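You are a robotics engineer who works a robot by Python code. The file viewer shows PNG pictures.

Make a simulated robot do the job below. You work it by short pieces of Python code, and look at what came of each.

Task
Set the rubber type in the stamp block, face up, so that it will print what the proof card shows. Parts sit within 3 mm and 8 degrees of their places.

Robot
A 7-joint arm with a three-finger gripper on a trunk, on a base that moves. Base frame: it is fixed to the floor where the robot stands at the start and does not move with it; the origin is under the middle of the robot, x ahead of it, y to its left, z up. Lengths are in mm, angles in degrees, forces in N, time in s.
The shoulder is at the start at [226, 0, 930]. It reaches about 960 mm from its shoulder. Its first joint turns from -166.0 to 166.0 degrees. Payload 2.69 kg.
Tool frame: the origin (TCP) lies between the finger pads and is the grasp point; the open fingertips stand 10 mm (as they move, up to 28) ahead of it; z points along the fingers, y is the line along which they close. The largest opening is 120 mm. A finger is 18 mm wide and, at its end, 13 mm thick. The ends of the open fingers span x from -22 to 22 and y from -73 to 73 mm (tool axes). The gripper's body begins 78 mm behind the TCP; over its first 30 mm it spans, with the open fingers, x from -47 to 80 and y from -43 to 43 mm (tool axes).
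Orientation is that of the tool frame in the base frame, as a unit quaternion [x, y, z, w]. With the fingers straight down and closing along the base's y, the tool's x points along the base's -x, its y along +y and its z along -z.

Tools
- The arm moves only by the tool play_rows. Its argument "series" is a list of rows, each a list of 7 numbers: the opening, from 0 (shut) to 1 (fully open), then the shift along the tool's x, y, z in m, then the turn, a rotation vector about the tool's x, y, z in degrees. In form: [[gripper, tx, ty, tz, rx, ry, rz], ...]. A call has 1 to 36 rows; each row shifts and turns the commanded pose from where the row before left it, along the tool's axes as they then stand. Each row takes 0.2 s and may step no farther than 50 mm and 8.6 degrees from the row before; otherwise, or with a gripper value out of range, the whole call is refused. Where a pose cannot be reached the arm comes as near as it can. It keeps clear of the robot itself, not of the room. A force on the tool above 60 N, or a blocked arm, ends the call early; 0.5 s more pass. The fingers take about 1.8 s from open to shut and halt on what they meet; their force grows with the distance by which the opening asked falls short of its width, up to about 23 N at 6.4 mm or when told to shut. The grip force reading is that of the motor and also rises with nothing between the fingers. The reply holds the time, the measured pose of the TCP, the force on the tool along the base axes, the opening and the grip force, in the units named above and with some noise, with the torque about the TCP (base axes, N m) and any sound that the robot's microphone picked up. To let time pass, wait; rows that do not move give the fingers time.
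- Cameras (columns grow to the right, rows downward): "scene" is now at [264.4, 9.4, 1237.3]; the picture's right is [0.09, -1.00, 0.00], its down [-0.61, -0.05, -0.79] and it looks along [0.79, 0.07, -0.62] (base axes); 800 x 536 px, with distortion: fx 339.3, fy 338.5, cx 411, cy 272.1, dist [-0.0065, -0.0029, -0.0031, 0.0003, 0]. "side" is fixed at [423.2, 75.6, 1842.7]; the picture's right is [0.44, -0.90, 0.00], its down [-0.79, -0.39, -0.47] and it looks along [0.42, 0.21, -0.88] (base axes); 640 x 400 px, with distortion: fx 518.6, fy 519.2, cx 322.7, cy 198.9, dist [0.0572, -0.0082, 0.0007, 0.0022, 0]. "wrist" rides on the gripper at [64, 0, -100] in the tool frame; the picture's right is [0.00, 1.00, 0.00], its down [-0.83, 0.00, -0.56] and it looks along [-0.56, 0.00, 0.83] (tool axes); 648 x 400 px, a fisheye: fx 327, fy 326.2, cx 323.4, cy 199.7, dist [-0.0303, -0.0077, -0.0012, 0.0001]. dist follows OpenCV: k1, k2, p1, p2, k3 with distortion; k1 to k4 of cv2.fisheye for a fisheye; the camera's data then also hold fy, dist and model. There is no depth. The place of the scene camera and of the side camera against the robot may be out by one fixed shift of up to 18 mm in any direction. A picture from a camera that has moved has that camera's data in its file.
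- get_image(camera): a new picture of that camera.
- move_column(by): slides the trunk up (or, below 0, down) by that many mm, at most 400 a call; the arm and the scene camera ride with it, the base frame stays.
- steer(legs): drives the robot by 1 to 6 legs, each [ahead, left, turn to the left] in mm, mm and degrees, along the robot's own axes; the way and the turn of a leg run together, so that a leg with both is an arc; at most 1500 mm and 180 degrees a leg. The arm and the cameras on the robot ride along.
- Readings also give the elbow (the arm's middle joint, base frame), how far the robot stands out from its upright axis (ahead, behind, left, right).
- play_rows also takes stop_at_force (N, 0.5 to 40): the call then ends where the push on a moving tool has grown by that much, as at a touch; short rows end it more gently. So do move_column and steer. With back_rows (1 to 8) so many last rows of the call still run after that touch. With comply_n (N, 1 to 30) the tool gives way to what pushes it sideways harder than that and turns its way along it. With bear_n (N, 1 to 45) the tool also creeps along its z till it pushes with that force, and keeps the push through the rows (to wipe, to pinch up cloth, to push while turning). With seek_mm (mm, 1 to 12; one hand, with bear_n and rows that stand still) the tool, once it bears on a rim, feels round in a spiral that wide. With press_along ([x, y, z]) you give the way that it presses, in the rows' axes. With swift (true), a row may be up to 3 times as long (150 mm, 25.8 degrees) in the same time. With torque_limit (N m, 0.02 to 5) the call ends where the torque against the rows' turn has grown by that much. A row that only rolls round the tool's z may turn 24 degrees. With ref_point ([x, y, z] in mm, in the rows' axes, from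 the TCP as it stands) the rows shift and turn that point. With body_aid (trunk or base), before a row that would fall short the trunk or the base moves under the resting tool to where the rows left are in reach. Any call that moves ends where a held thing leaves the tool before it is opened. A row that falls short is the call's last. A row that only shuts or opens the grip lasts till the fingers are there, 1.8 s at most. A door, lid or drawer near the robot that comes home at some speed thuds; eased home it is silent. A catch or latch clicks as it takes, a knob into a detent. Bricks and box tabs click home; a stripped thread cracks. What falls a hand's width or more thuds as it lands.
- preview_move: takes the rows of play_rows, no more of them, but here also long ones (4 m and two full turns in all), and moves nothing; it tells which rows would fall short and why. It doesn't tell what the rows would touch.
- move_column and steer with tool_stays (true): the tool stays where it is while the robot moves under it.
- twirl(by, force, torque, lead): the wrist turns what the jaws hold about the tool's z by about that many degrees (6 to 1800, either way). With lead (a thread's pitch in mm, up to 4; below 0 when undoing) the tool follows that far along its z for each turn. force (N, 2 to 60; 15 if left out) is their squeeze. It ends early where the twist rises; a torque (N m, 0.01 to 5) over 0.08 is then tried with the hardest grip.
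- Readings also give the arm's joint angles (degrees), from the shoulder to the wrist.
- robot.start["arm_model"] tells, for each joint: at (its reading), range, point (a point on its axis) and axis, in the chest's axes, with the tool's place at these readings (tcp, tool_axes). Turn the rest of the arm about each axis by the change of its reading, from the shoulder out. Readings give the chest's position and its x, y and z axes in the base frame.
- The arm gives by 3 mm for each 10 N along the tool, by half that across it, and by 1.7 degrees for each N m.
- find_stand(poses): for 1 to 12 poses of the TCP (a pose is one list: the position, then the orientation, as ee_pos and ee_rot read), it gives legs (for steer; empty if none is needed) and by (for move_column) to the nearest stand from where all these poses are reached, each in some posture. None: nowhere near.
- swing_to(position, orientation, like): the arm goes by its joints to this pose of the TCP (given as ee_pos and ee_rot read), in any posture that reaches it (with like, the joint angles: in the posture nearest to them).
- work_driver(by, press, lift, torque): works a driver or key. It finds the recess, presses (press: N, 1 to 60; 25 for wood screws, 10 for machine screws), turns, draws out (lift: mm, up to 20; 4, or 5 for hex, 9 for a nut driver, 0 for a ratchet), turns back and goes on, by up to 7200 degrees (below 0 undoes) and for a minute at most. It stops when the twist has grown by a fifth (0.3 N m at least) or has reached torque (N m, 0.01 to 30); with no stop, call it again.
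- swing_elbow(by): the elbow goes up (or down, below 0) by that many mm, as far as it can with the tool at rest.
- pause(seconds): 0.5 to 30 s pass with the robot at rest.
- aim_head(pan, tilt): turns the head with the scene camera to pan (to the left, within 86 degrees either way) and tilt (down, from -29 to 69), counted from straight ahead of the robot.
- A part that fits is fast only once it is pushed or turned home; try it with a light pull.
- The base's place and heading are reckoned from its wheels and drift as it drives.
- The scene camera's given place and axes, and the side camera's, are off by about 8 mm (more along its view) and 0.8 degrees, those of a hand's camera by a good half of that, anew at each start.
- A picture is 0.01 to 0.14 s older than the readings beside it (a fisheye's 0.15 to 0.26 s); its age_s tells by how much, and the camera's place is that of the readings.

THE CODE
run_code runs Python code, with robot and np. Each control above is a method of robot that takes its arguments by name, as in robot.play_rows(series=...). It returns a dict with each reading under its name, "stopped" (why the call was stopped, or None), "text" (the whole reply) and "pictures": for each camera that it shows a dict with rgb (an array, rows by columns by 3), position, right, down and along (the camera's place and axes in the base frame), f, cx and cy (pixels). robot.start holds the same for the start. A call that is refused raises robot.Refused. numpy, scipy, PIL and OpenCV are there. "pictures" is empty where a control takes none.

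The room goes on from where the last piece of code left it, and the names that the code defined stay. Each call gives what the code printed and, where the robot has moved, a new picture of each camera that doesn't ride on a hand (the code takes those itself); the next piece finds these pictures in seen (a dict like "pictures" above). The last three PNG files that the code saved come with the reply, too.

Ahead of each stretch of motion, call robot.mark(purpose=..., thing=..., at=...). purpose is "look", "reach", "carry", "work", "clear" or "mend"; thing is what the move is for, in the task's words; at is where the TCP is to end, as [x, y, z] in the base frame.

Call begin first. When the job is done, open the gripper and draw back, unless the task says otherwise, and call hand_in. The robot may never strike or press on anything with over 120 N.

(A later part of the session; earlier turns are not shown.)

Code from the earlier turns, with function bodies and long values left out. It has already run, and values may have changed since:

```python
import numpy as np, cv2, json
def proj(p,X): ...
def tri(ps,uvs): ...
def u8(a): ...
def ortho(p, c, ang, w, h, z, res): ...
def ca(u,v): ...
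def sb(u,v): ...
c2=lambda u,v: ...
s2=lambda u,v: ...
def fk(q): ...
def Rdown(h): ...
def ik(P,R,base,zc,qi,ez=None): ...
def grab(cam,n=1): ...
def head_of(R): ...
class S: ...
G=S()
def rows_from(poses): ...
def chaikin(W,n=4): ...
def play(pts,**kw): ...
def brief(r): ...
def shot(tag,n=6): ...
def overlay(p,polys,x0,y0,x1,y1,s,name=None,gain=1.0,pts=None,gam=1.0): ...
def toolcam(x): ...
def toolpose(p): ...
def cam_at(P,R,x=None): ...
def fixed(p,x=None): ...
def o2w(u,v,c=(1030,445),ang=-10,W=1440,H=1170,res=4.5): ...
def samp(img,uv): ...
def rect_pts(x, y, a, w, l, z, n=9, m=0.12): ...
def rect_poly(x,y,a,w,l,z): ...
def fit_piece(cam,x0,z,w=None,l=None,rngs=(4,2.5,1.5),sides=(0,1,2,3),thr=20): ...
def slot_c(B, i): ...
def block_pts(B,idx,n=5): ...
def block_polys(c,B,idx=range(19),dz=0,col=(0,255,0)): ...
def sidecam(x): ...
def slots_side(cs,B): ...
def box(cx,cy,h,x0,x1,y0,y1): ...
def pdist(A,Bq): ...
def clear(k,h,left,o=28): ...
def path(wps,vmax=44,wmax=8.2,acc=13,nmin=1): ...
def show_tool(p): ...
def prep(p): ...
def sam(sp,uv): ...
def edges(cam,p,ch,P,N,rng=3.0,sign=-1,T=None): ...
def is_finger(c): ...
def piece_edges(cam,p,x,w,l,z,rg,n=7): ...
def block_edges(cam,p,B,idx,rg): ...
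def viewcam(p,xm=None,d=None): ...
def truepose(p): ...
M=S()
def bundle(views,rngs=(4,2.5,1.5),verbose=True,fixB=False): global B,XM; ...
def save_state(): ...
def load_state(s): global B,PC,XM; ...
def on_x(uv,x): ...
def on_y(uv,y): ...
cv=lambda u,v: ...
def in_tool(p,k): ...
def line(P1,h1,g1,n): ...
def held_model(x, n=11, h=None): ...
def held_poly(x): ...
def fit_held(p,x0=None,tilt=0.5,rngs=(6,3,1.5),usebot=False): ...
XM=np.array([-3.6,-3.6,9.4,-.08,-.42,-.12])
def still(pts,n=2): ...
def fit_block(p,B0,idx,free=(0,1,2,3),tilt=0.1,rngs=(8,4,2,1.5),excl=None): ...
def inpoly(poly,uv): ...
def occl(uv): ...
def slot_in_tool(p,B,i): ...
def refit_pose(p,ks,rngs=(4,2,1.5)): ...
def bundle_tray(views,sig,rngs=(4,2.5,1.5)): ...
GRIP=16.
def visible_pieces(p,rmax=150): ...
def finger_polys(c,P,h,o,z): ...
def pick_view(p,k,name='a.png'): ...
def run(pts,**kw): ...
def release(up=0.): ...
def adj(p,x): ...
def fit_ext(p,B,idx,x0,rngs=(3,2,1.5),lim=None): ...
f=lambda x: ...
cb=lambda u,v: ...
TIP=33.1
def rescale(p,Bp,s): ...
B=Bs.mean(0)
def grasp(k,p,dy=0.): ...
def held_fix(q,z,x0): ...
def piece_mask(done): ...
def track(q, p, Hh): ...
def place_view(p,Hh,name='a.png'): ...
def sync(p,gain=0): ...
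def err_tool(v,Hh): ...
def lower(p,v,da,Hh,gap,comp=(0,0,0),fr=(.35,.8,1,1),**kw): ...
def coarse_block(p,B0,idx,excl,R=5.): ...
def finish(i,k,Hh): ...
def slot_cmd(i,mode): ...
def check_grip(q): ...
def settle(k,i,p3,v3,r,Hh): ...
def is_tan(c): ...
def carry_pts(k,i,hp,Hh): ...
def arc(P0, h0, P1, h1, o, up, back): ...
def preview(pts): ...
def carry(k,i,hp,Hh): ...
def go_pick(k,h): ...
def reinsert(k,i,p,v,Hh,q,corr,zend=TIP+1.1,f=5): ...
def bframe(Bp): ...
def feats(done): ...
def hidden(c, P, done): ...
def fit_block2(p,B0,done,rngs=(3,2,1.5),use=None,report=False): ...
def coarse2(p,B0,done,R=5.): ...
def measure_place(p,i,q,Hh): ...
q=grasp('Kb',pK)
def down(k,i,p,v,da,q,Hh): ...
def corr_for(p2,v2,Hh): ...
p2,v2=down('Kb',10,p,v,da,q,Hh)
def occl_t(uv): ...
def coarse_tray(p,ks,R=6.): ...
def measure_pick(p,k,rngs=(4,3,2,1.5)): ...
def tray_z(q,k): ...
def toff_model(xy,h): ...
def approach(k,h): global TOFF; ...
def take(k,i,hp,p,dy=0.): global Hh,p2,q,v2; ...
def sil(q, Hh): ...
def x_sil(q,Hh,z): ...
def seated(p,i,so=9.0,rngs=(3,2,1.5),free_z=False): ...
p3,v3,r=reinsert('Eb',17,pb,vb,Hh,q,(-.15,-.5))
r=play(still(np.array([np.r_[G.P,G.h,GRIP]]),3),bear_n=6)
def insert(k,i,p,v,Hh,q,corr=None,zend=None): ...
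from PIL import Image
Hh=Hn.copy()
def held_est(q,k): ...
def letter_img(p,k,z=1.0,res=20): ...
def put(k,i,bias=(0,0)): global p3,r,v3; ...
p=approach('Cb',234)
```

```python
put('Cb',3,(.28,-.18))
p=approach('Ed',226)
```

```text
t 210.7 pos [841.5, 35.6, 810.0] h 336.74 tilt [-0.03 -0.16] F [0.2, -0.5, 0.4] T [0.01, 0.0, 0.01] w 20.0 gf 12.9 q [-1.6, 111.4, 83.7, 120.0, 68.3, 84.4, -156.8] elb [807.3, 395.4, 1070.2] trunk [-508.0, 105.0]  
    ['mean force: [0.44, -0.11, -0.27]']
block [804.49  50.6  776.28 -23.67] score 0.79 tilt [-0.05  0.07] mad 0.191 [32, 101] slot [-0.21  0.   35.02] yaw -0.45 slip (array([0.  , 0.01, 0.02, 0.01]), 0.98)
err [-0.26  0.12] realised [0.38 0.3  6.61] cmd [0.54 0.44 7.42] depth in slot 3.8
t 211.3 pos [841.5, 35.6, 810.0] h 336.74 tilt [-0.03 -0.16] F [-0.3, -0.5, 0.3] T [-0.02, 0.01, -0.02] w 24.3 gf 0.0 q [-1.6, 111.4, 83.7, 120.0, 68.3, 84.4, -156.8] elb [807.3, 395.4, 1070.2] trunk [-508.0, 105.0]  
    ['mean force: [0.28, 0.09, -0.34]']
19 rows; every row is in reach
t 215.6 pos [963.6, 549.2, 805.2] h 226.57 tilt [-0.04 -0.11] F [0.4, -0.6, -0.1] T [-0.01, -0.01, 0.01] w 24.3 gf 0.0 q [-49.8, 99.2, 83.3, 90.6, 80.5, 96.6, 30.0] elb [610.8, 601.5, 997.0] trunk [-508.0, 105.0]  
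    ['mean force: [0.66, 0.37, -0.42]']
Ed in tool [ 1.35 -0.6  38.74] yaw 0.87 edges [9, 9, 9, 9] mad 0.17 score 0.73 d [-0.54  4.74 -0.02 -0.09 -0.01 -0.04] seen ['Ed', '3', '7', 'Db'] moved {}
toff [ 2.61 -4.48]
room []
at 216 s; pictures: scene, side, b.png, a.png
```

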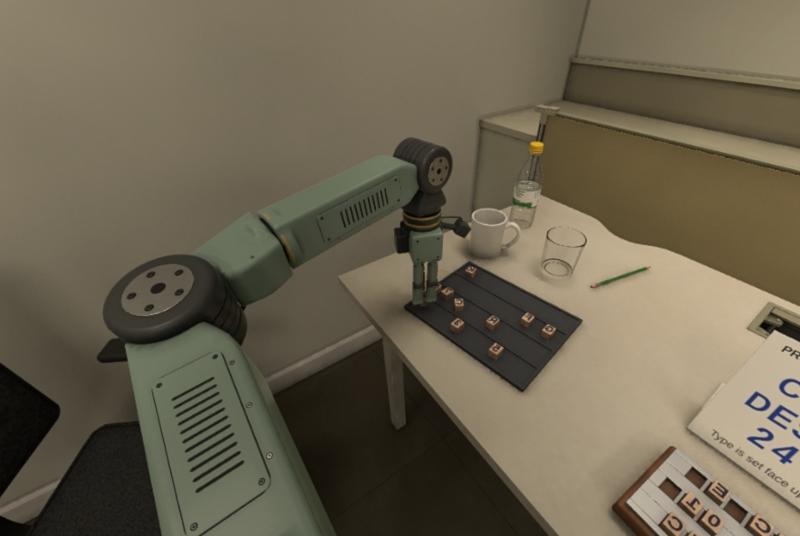

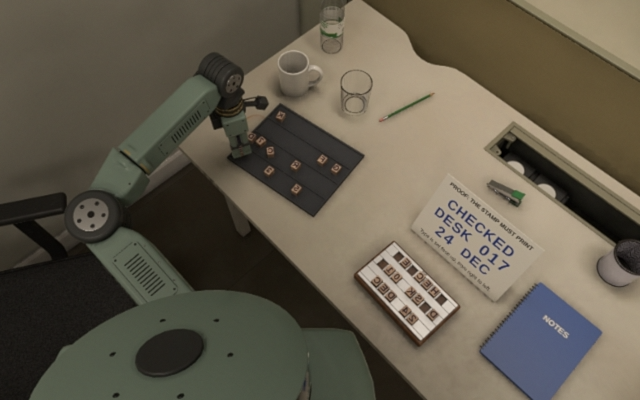

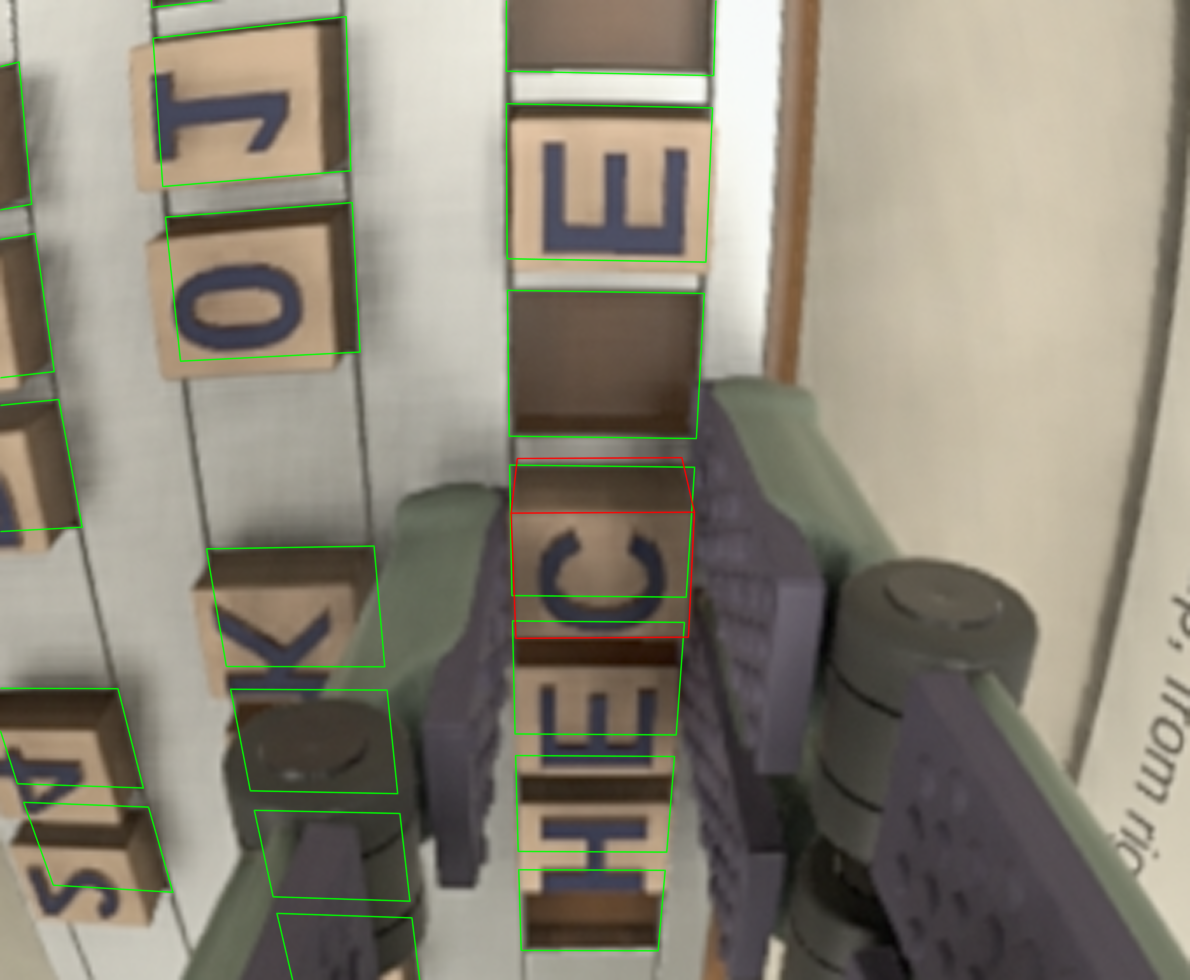

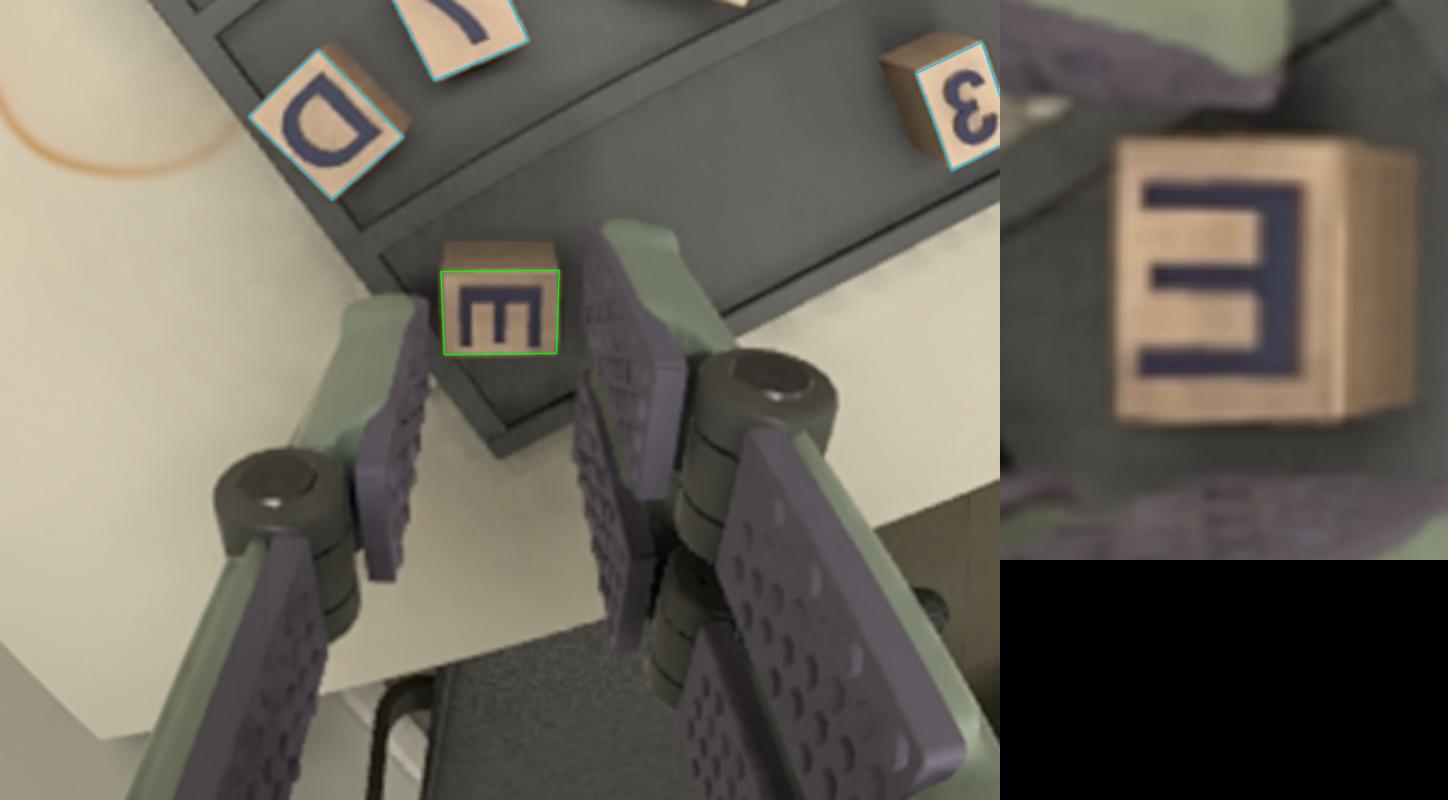

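```python
take('Ed',8,156,p)
```

```text
t 217.6 pos [964.9, 547.2, 791.6] h 227.55 tilt [-0.19 -0.17] F [-0.4, 0.2, -0.4] T [0.02, -0.02, -0.04] w 20.1 gf 13.5 q [-49.7, 98.2, 84.5, 91.2, 81.5, 95.4, 28.7] elb [609.4, 598.1, 986.8] trunk [-508.0, 105.0]  
    ['mean force: [-0.11, 0.54, 0.37]']
held [ 0.13 -0.04 22.07 -0.   -0.   -1.64] 0.177 [11, 11, 10, 11] [(-0.54, 12), (0.85, 2)]
z by size 22.07 by outline 23.76 by tray 23.075295415540495 x by fit -0.22, by outline [-0.5 -0.3]
[-0.4  -0.06 22.72 -0.   -0.   -1.64]
18 rows; every row is in reach
t 221.7 pos [790.8, 4.7, 827.9] h 157.16 tilt [-0.1  -0.06] F [-0.2, 0.0, 0.2] T [0.03, 0.0, 0.0] w 20.1 gf 13.1 q [4.8, 107.6, 77.4, 123.0, 68.4, 90.6, 11.5] elb [829.5, 362.3, 1045.3] trunk [-508.0, 105.0]  
    ['mean force: [-0.16, 0.17, -0.29]']
block [806.32  54.34 775.77 -23.32] score 0.78 tilt [-0.56  0.25] mad 0.148 [50, 81] slot [ 1.36  3.25 52.25] yaw -0.57 slip (array([-0.02,  0.05, -0.03, -0.  ]), 0.95)
err [1.86 3.36]
t 223.2 pos [785.6, 4.2, 816.2] h 156.59 tilt [-0.13 -0.22] F [-0.9, -0.4, 0.0] T [-0.01, -0.01, -0.02] w 20.1 gf 14.0 q [4.8, 106.9, 78.5, 124.2, 69.5, 89.6, 11.2] elb [829.4, 364.7, 1042.0] trunk [-508.0, 105.0]  
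    ['mean force: [-0.06, 0.1, -0.03]']
block [808.    52.49 777.18 -23.37] score 0.76 tilt [-0.05  0.01] mad 0.185 [49, 76] slot [ 0.29 -0.91 41.34] yaw -0.15 slip (array([-0.01,  0.07,  0.23, -0.01]), 0.97)
err [ 0.79 -0.8 ] realised [ 1.07  4.16 10.91]
corr [ 0.64 -1.  ]
at 223 s; pictures: scene, side, b.png
```

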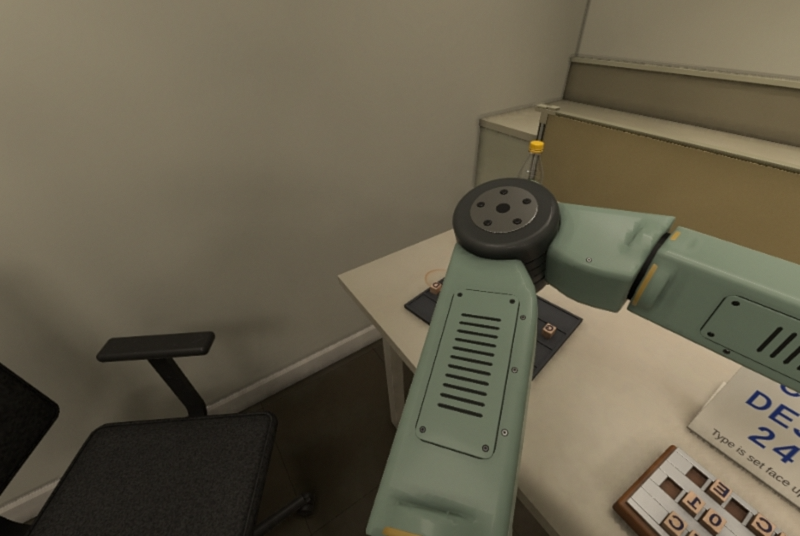

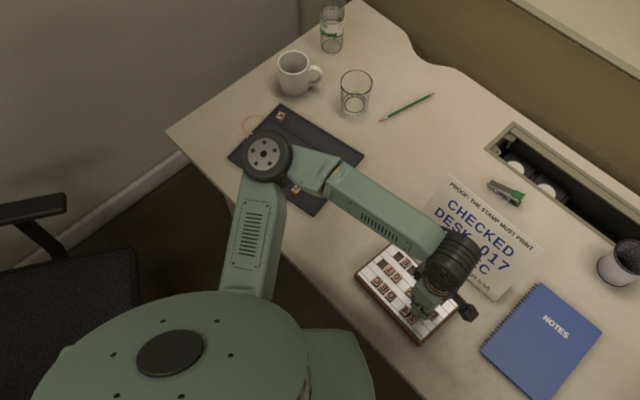

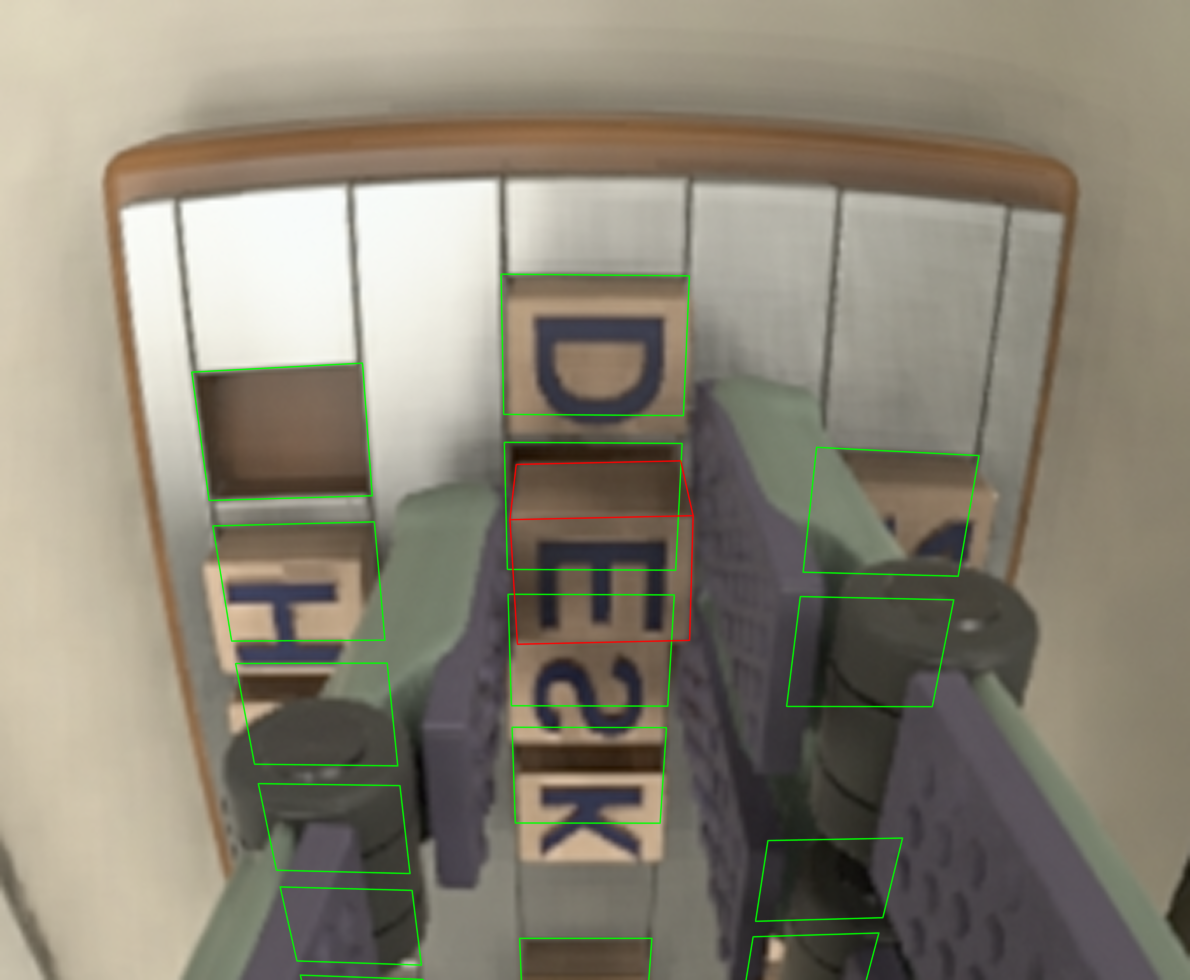

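```python
put('Ed',8,(.08,0))
p=approach('Ca',215)
```

```text
t 224.8 pos [787.1, 3.1, 817.2] h 156.74 tilt [-0.29 -0.19] F [-0.1, -0.6, -1.0] T [0.01, -0.01, 0.02] w 20.2 gf 13.7 q [4.8, 106.7, 78.7, 124.2, 69.6, 89.4, 11.2] elb [828.8, 364.2, 1041.1] trunk [-508.0, 105.0] STOP stopped in row 6: the force on the tool changed by as much as was asked; the commanded pose now lies on the row's line, as far along as the tool got
    ["stopped in row 6: the force on the tool changed by as much as was asked; the commanded pose now lies on the row's line, as far along as the tool got"]
block [807.22  53.44 776.32 -23.27] score 0.77 tilt [-0.57  0.02] mad 0.163 [49, 76] slot [-0.72 -0.73 39.29] yaw 0.00 slip (array([-0.14,  0.09, -0.  , -0.02]), 0.98)
err [-0.22 -0.62] realised [ 1.01 -0.18  2.05] cmd [ 0.72 -1.    7.14] depth in slot -0.6
Traceback (most recent call last):
  File "code92", line 1, in <module>
    put('Ed',8,(.08,0))
    ~~~^^^^^^^^^^^^^^^^
  File "code88", line 4, in put
    settle(k,i,p3,v3,r,Hh)
    ~~~~~~^^^^^^^^^^^^^^^^
  File "code45", line 4, in settle
    assert dep>3.2 and not r['stopped'],'not in'
           ^^^^^^^^^^^^^^^^^^^^^^^^^^^^
AssertionError: not in
at 225 s; pictures: scene, side, b.png
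```

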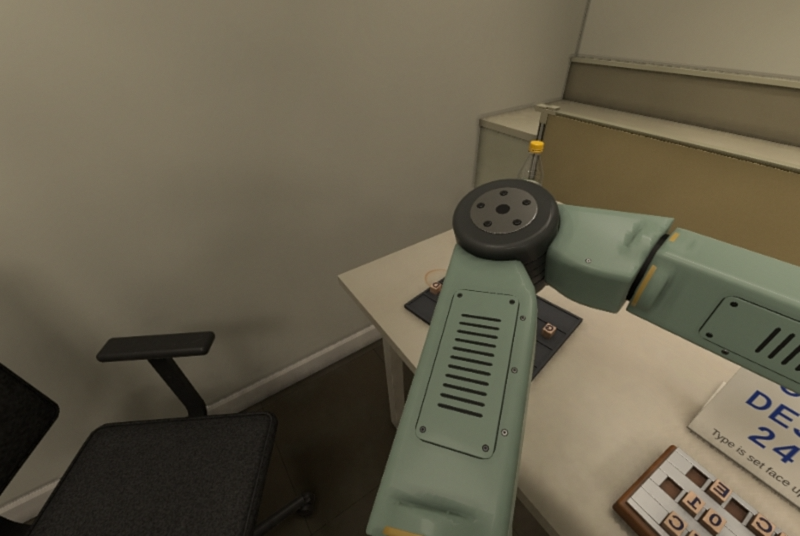

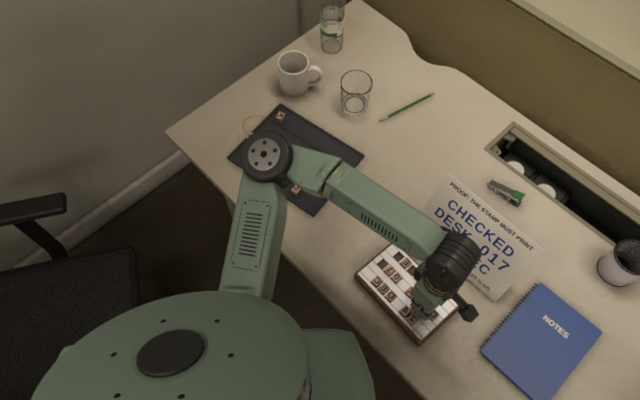

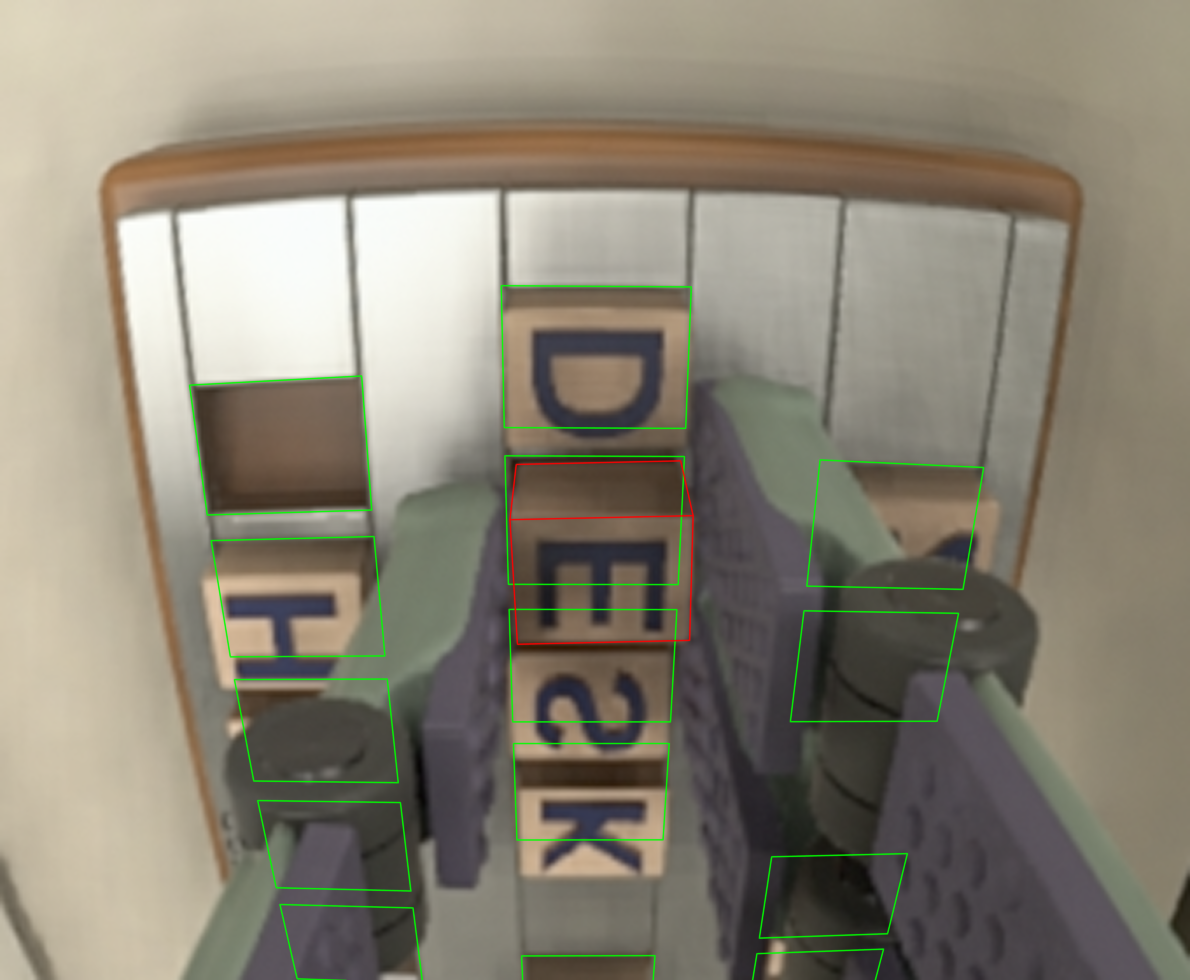

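```python
p3,v3,r=reinsert('Ed',8,p3,v3,Hh,q,(-.2,-.68));place_view(p3,Hh,'b.png')
```

```text
t 226.2 pos [787.2, 4.0, 816.7] h 156.74 tilt [-0.29 -0.19] F [0.6, -0.3, 0.0] T [0.0, -0.02, -0.02] w 20.2 gf 13.4 q [4.9, 106.7, 78.7, 124.1, 69.6, 89.4, 11.4] elb [828.8, 364.2, 1041.1] trunk [-508.0, 105.0] STOP stopped in row 4: the force on the tool changed by as much as was asked; the commanded pose now lies on the row's line, as far along as the tool got
    ["stopped in row 4: the force on the tool changed by as much as was asked; the commanded pose now lies on the row's line, as far along as the tool got"]
block [806.14  53.9  776.68 -23.33] score 0.77 tilt [-0.71 -0.01] mad 0.145 [49, 75] slot [-0.73  0.03 39.37] yaw -0.03 slip (array([-0.08,  0.11,  0.94, -0.05]), 0.98)
err [-0.23  0.13] realised [ 0.02 -0.76 -0.08] cmd [-0.2  -0.68  5.09] depth in slot -0.6
at 226 s; pictures: scene, side, b.png
```

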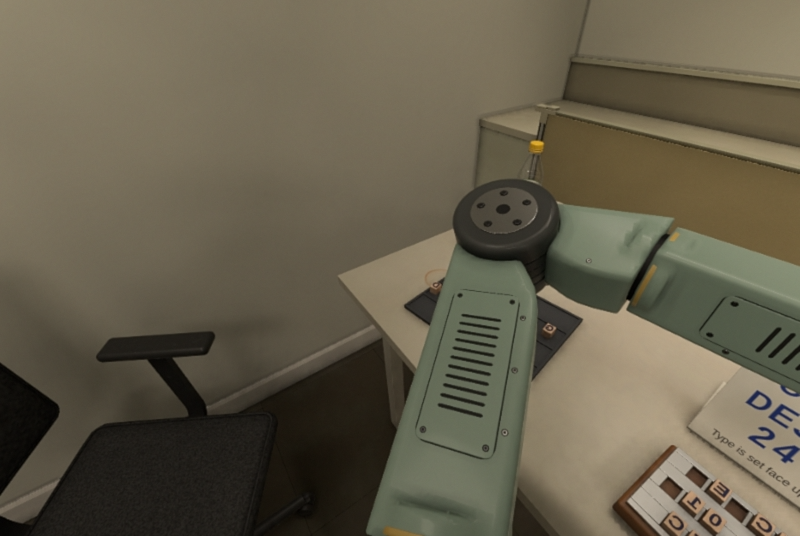

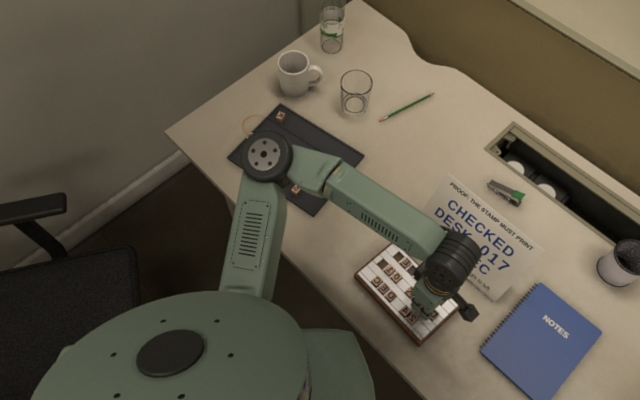

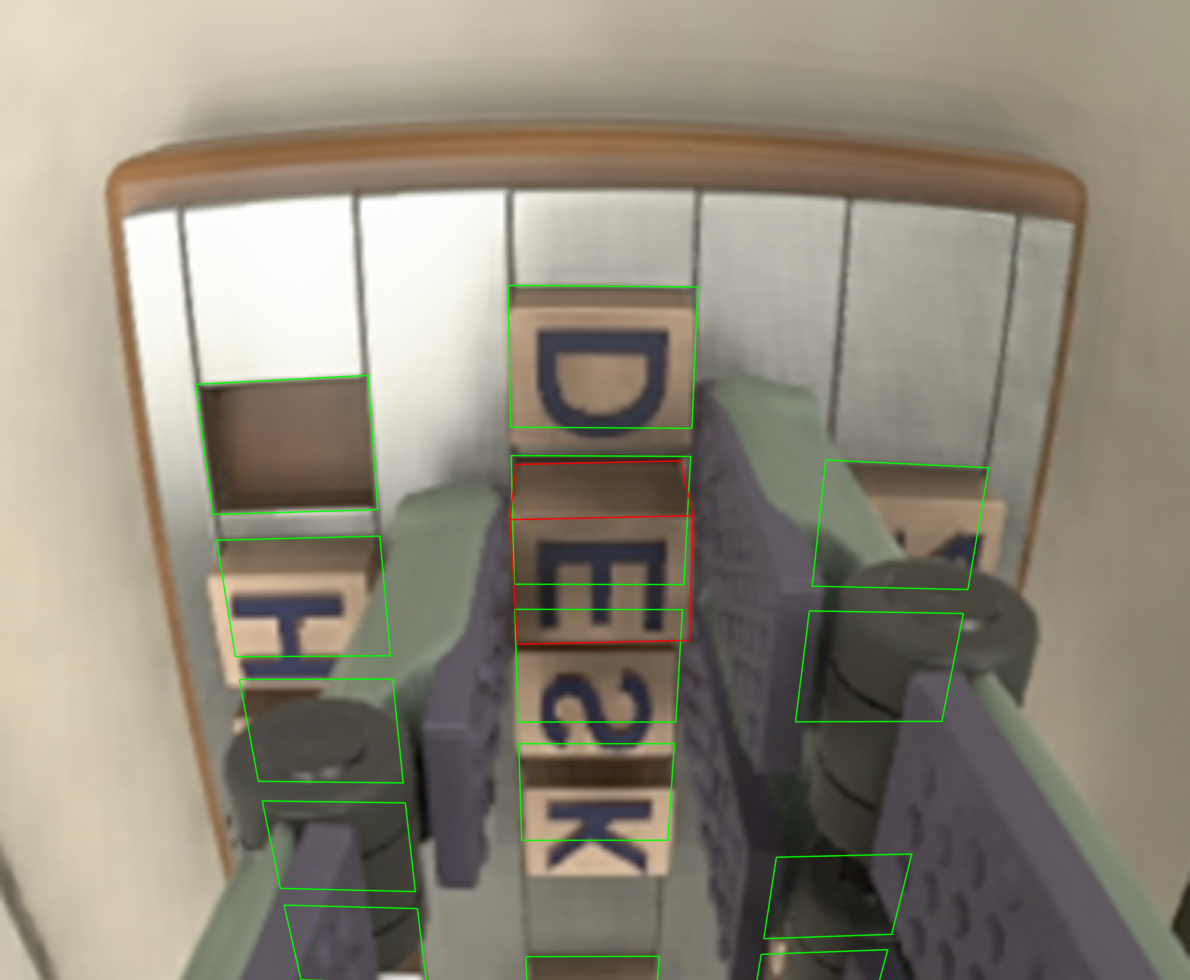

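```python
pz=shot('z',10)
a=overlay(pz,[],290,110,375,215,11,gam=.6)
b=overlay(q,[],290,110,375,215,11,gam=.6)
Image.fromarray(np.concatenate([a,b],1)).save('a.png')
print(fit_held(pz,Hh,tilt=.01,rngs=(2,1.5)))
print(fit_held(q,Hh*[1,1,1,1,1,0],tilt=.01,rngs=(1.5,1.0)))
```

```text
(array([-0.58162923,  0.03392625, 23.26875039,  0.00001713, -0.00056382, -0.54210678]), 0.165, [6, 11, 11, 10], [(-0.23, 16), (1.53, 16)])
(array([ 0.1268422 , -0.04117727, 22.07672601, -0.00011599, -0.00023116, -1.64552636]), 0.172, [11, 11, 10, 11], [(-0.54, 12), (0.85, 2)])
at 226 s; pictures: a.png
```

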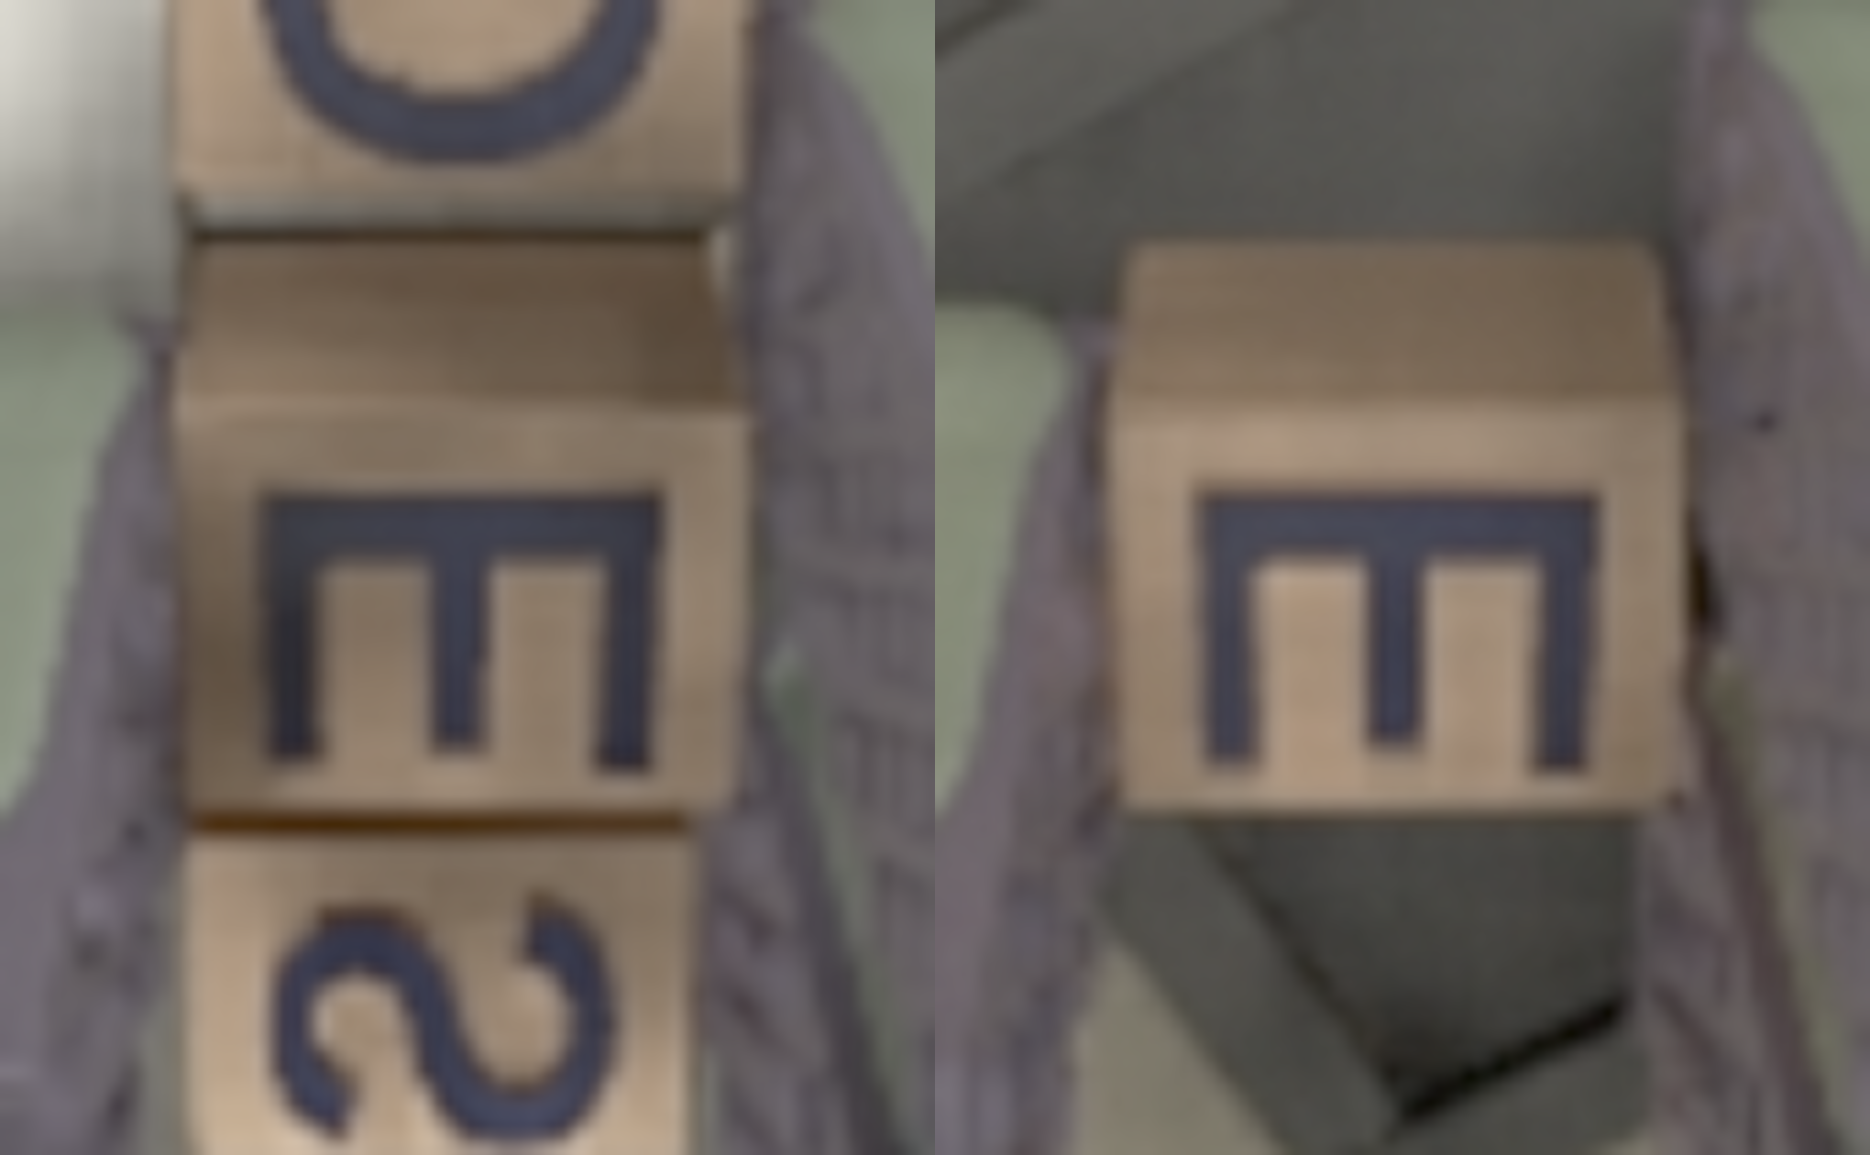

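```python
np.set_printoptions(linewidth=200)
for nm,pp in (('now',pz),('grip',q),('low',p2)):
    print(nm,pp['rgb'][124:138,315:350].mean((1,2)).round(0))
tc=toolcam(XM)
for z in (38.7,39.3):
  for x in (7.3,7.6,8.0,8.3):print(z,x,proj(tc,np.array([[x,0,z]]))[0].round(2),end=' | ')
  print()
print(sil(q,q['H']),M.__dict__ if hasattr(M,'__dict__') else M)
print(B)
print(measure_place(pz,8,q,Hh)[0])
```

```text
now [57. 67. 67. 62. 57. 48. 33. 20. 35. 42. 41. 40. 41. 43.]
grip [40. 40. 39. 39. 39. 39. 39. 40. 50. 53. 53. 53. 54. 54.]
low [59. 55. 44. 29. 19. 17. 18. 24. 40. 46. 46. 45. 45. 45.]
38.7 7.3 [331.18 132.22] | 38.7 7.6 [331.19 131.57] | 38.7 8.0 [331.2  130.71] | 38.7 8.3 [331.21 130.06] | 
39.3 7.3 [331.15 131.69] | 39.3 7.6 [331.16 131.04] | 39.3 8.0 [331.17 130.19] | 39.3 8.3 [331.18 129.54] | 
[array([330.61494037, 131.76891105]), array([332.0586704 , 182.77658406])] {'w': 16.0, 'l': 20.0, 'zt': np.float64(768.280191171567), 'bias': 0.25, 'bb': -0.2, 'h': 16.0, 'hb': 0.2}
[806.8         51.8        776.4        -23.39768251  21.5         38.88        17.8         21.9       ]
block [806.14  53.91 776.67 -23.33] score 0.77 tilt [-0.71 -0.01] mad 0.143 [49, 75] slot [-0.73  0.03 39.38] yaw -0.02 slip (array([-0.13,  0.15, -0.02,  0.02]), 0.98)
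[-0.7349117   0.02986088 39.38319868]
at 226 s; pictures: none, as the robot has not moved
```

```python
Hh[:3]=[-.6,0,23.2]
D=v3[2]-(TIP+1.1);P0=G.P.copy()
pts=np.array([np.r_[P0-[0,0,z],G.h,GRIP] for z in np.linspace(0,D,5)[1:]])
robot.mark(purpose="carry",thing="rubber type E",at=[float(a) for a in pts[-1][:3]])
r=play(still(pts,2),stop_at_force=10);brief(r)
vb=v3.copy();p3=shot('in_Ed',3);v3,da3,e3,n3,tr=measure_place(p3,8,q,Hh);print('err',err_tool(v3,Hh).round(2),'realised',(vb-v3).round(2),'depth %.1f'%(Hh[2]+M.h-v3[2]))
if r['stopped']: G.P[2]=P0[2]-(vb[2]-v3[2])
place_view(p3,Hh,'b.png')
```

```text
t 227.6 pos [786.9, 4.3, 811.7] h 156.74 tilt [-0.29 -0.19] F [-0.6, 0.5, 0.2] T [-0.02, 0.01, 0.0] w 20.2 gf 13.1 q [4.9, 106.4, 79.3, 124.3, 70.2, 89.0, 11.2] elb [830.1, 361.1, 1038.8] trunk [-508.0, 105.0]  
    ['mean force: [-0.18, 0.29, -0.29]']
block [807.64  52.13 775.96 -23.24] score 0.73 tilt [-0.08  0.01] mad 0.157 [49, 76] slot [-0.44  0.1  34.93] yaw -0.00 slip (array([-0.14, -0.07, -0.08,  0.12]), 0.98)
err [0.26 0.15] realised [-0.29 -0.07  4.44] depth 4.3
at 228 s; pictures: scene, side, b.png
```

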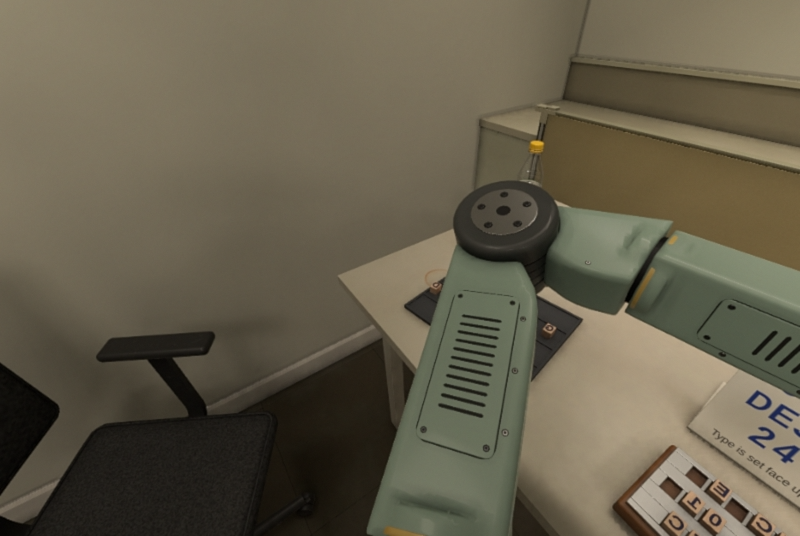

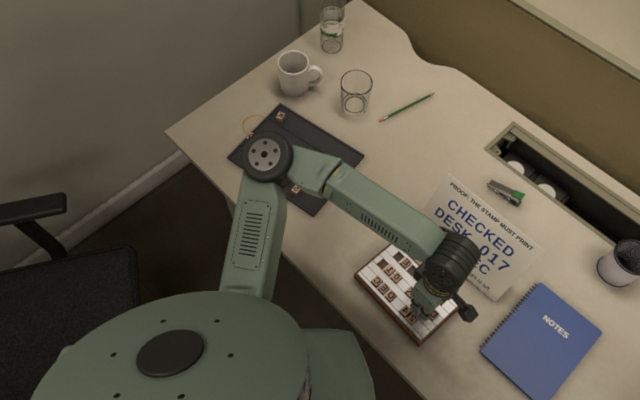

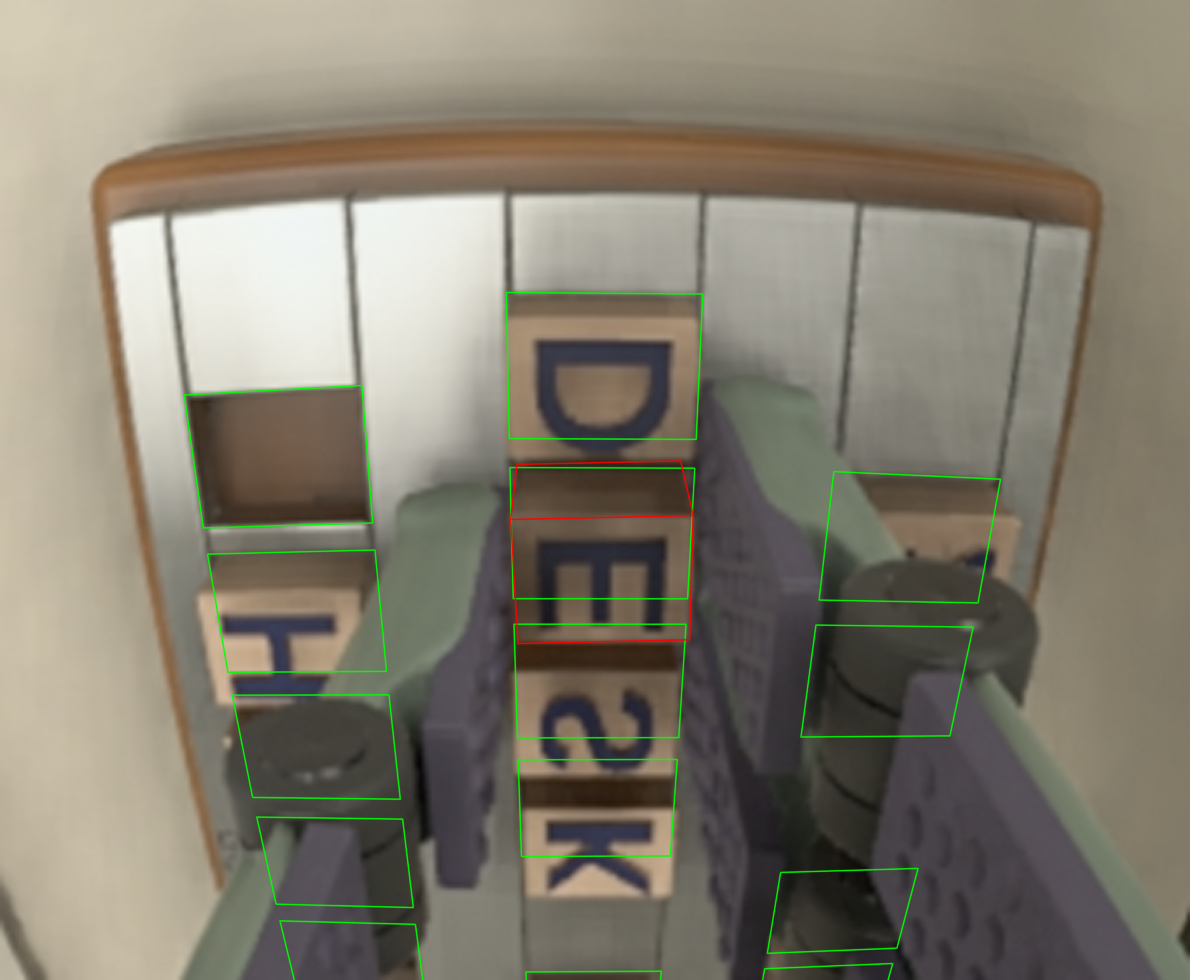

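```python
settle('Ed',8,p3,v3,r,Hh)
p=approach('Ca',215)
```

```text
t 228.2 pos [786.9, 4.3, 811.7] h 156.74 tilt [-0.29 -0.19] F [0.0, -0.4, -1.5] T [0.05, -0.01, -0.01] w 24.5 gf 0.1 q [4.9, 106.4, 79.3, 124.3, 70.2, 89.0, 11.2] elb [830.1, 361.1, 1038.8] trunk [-508.0, 105.0]  
    ['mean force: [0.27, -0.22, -0.33]']
17 rows; every row is in reach
t 232.2 pos [989.8, 483.8, 805.3] h 215.84 tilt [-0.26  0.  ] F [0.6, 0.5, 0.2] T [0.01, 0.02, 0.0] w 24.5 gf 0.1 q [-43.4, 99.7, 83.5, 92.4, 79.9, 96.3, 32.5] elb [645.2, 581.2, 998.2] trunk [-508.0, 105.0]  
    ['mean force: [0.15, -0.16, -0.16]']
Ca in tool [ 3.27 -0.5  37.67] yaw -0.74 edges [9, 9, 9, 9] mad 0.09 score 0.63 d [-0.16  2.48  0.65  0.02 -0.09 -0.04] seen ['Ca', 'Ka', '3', '7', 'R', 'Db', '5'] moved {}
toff [ 3.25 -5.13]
room [(np.float64(5.5), '7')]
at 232 s; pictures: scene, side, a.png
```

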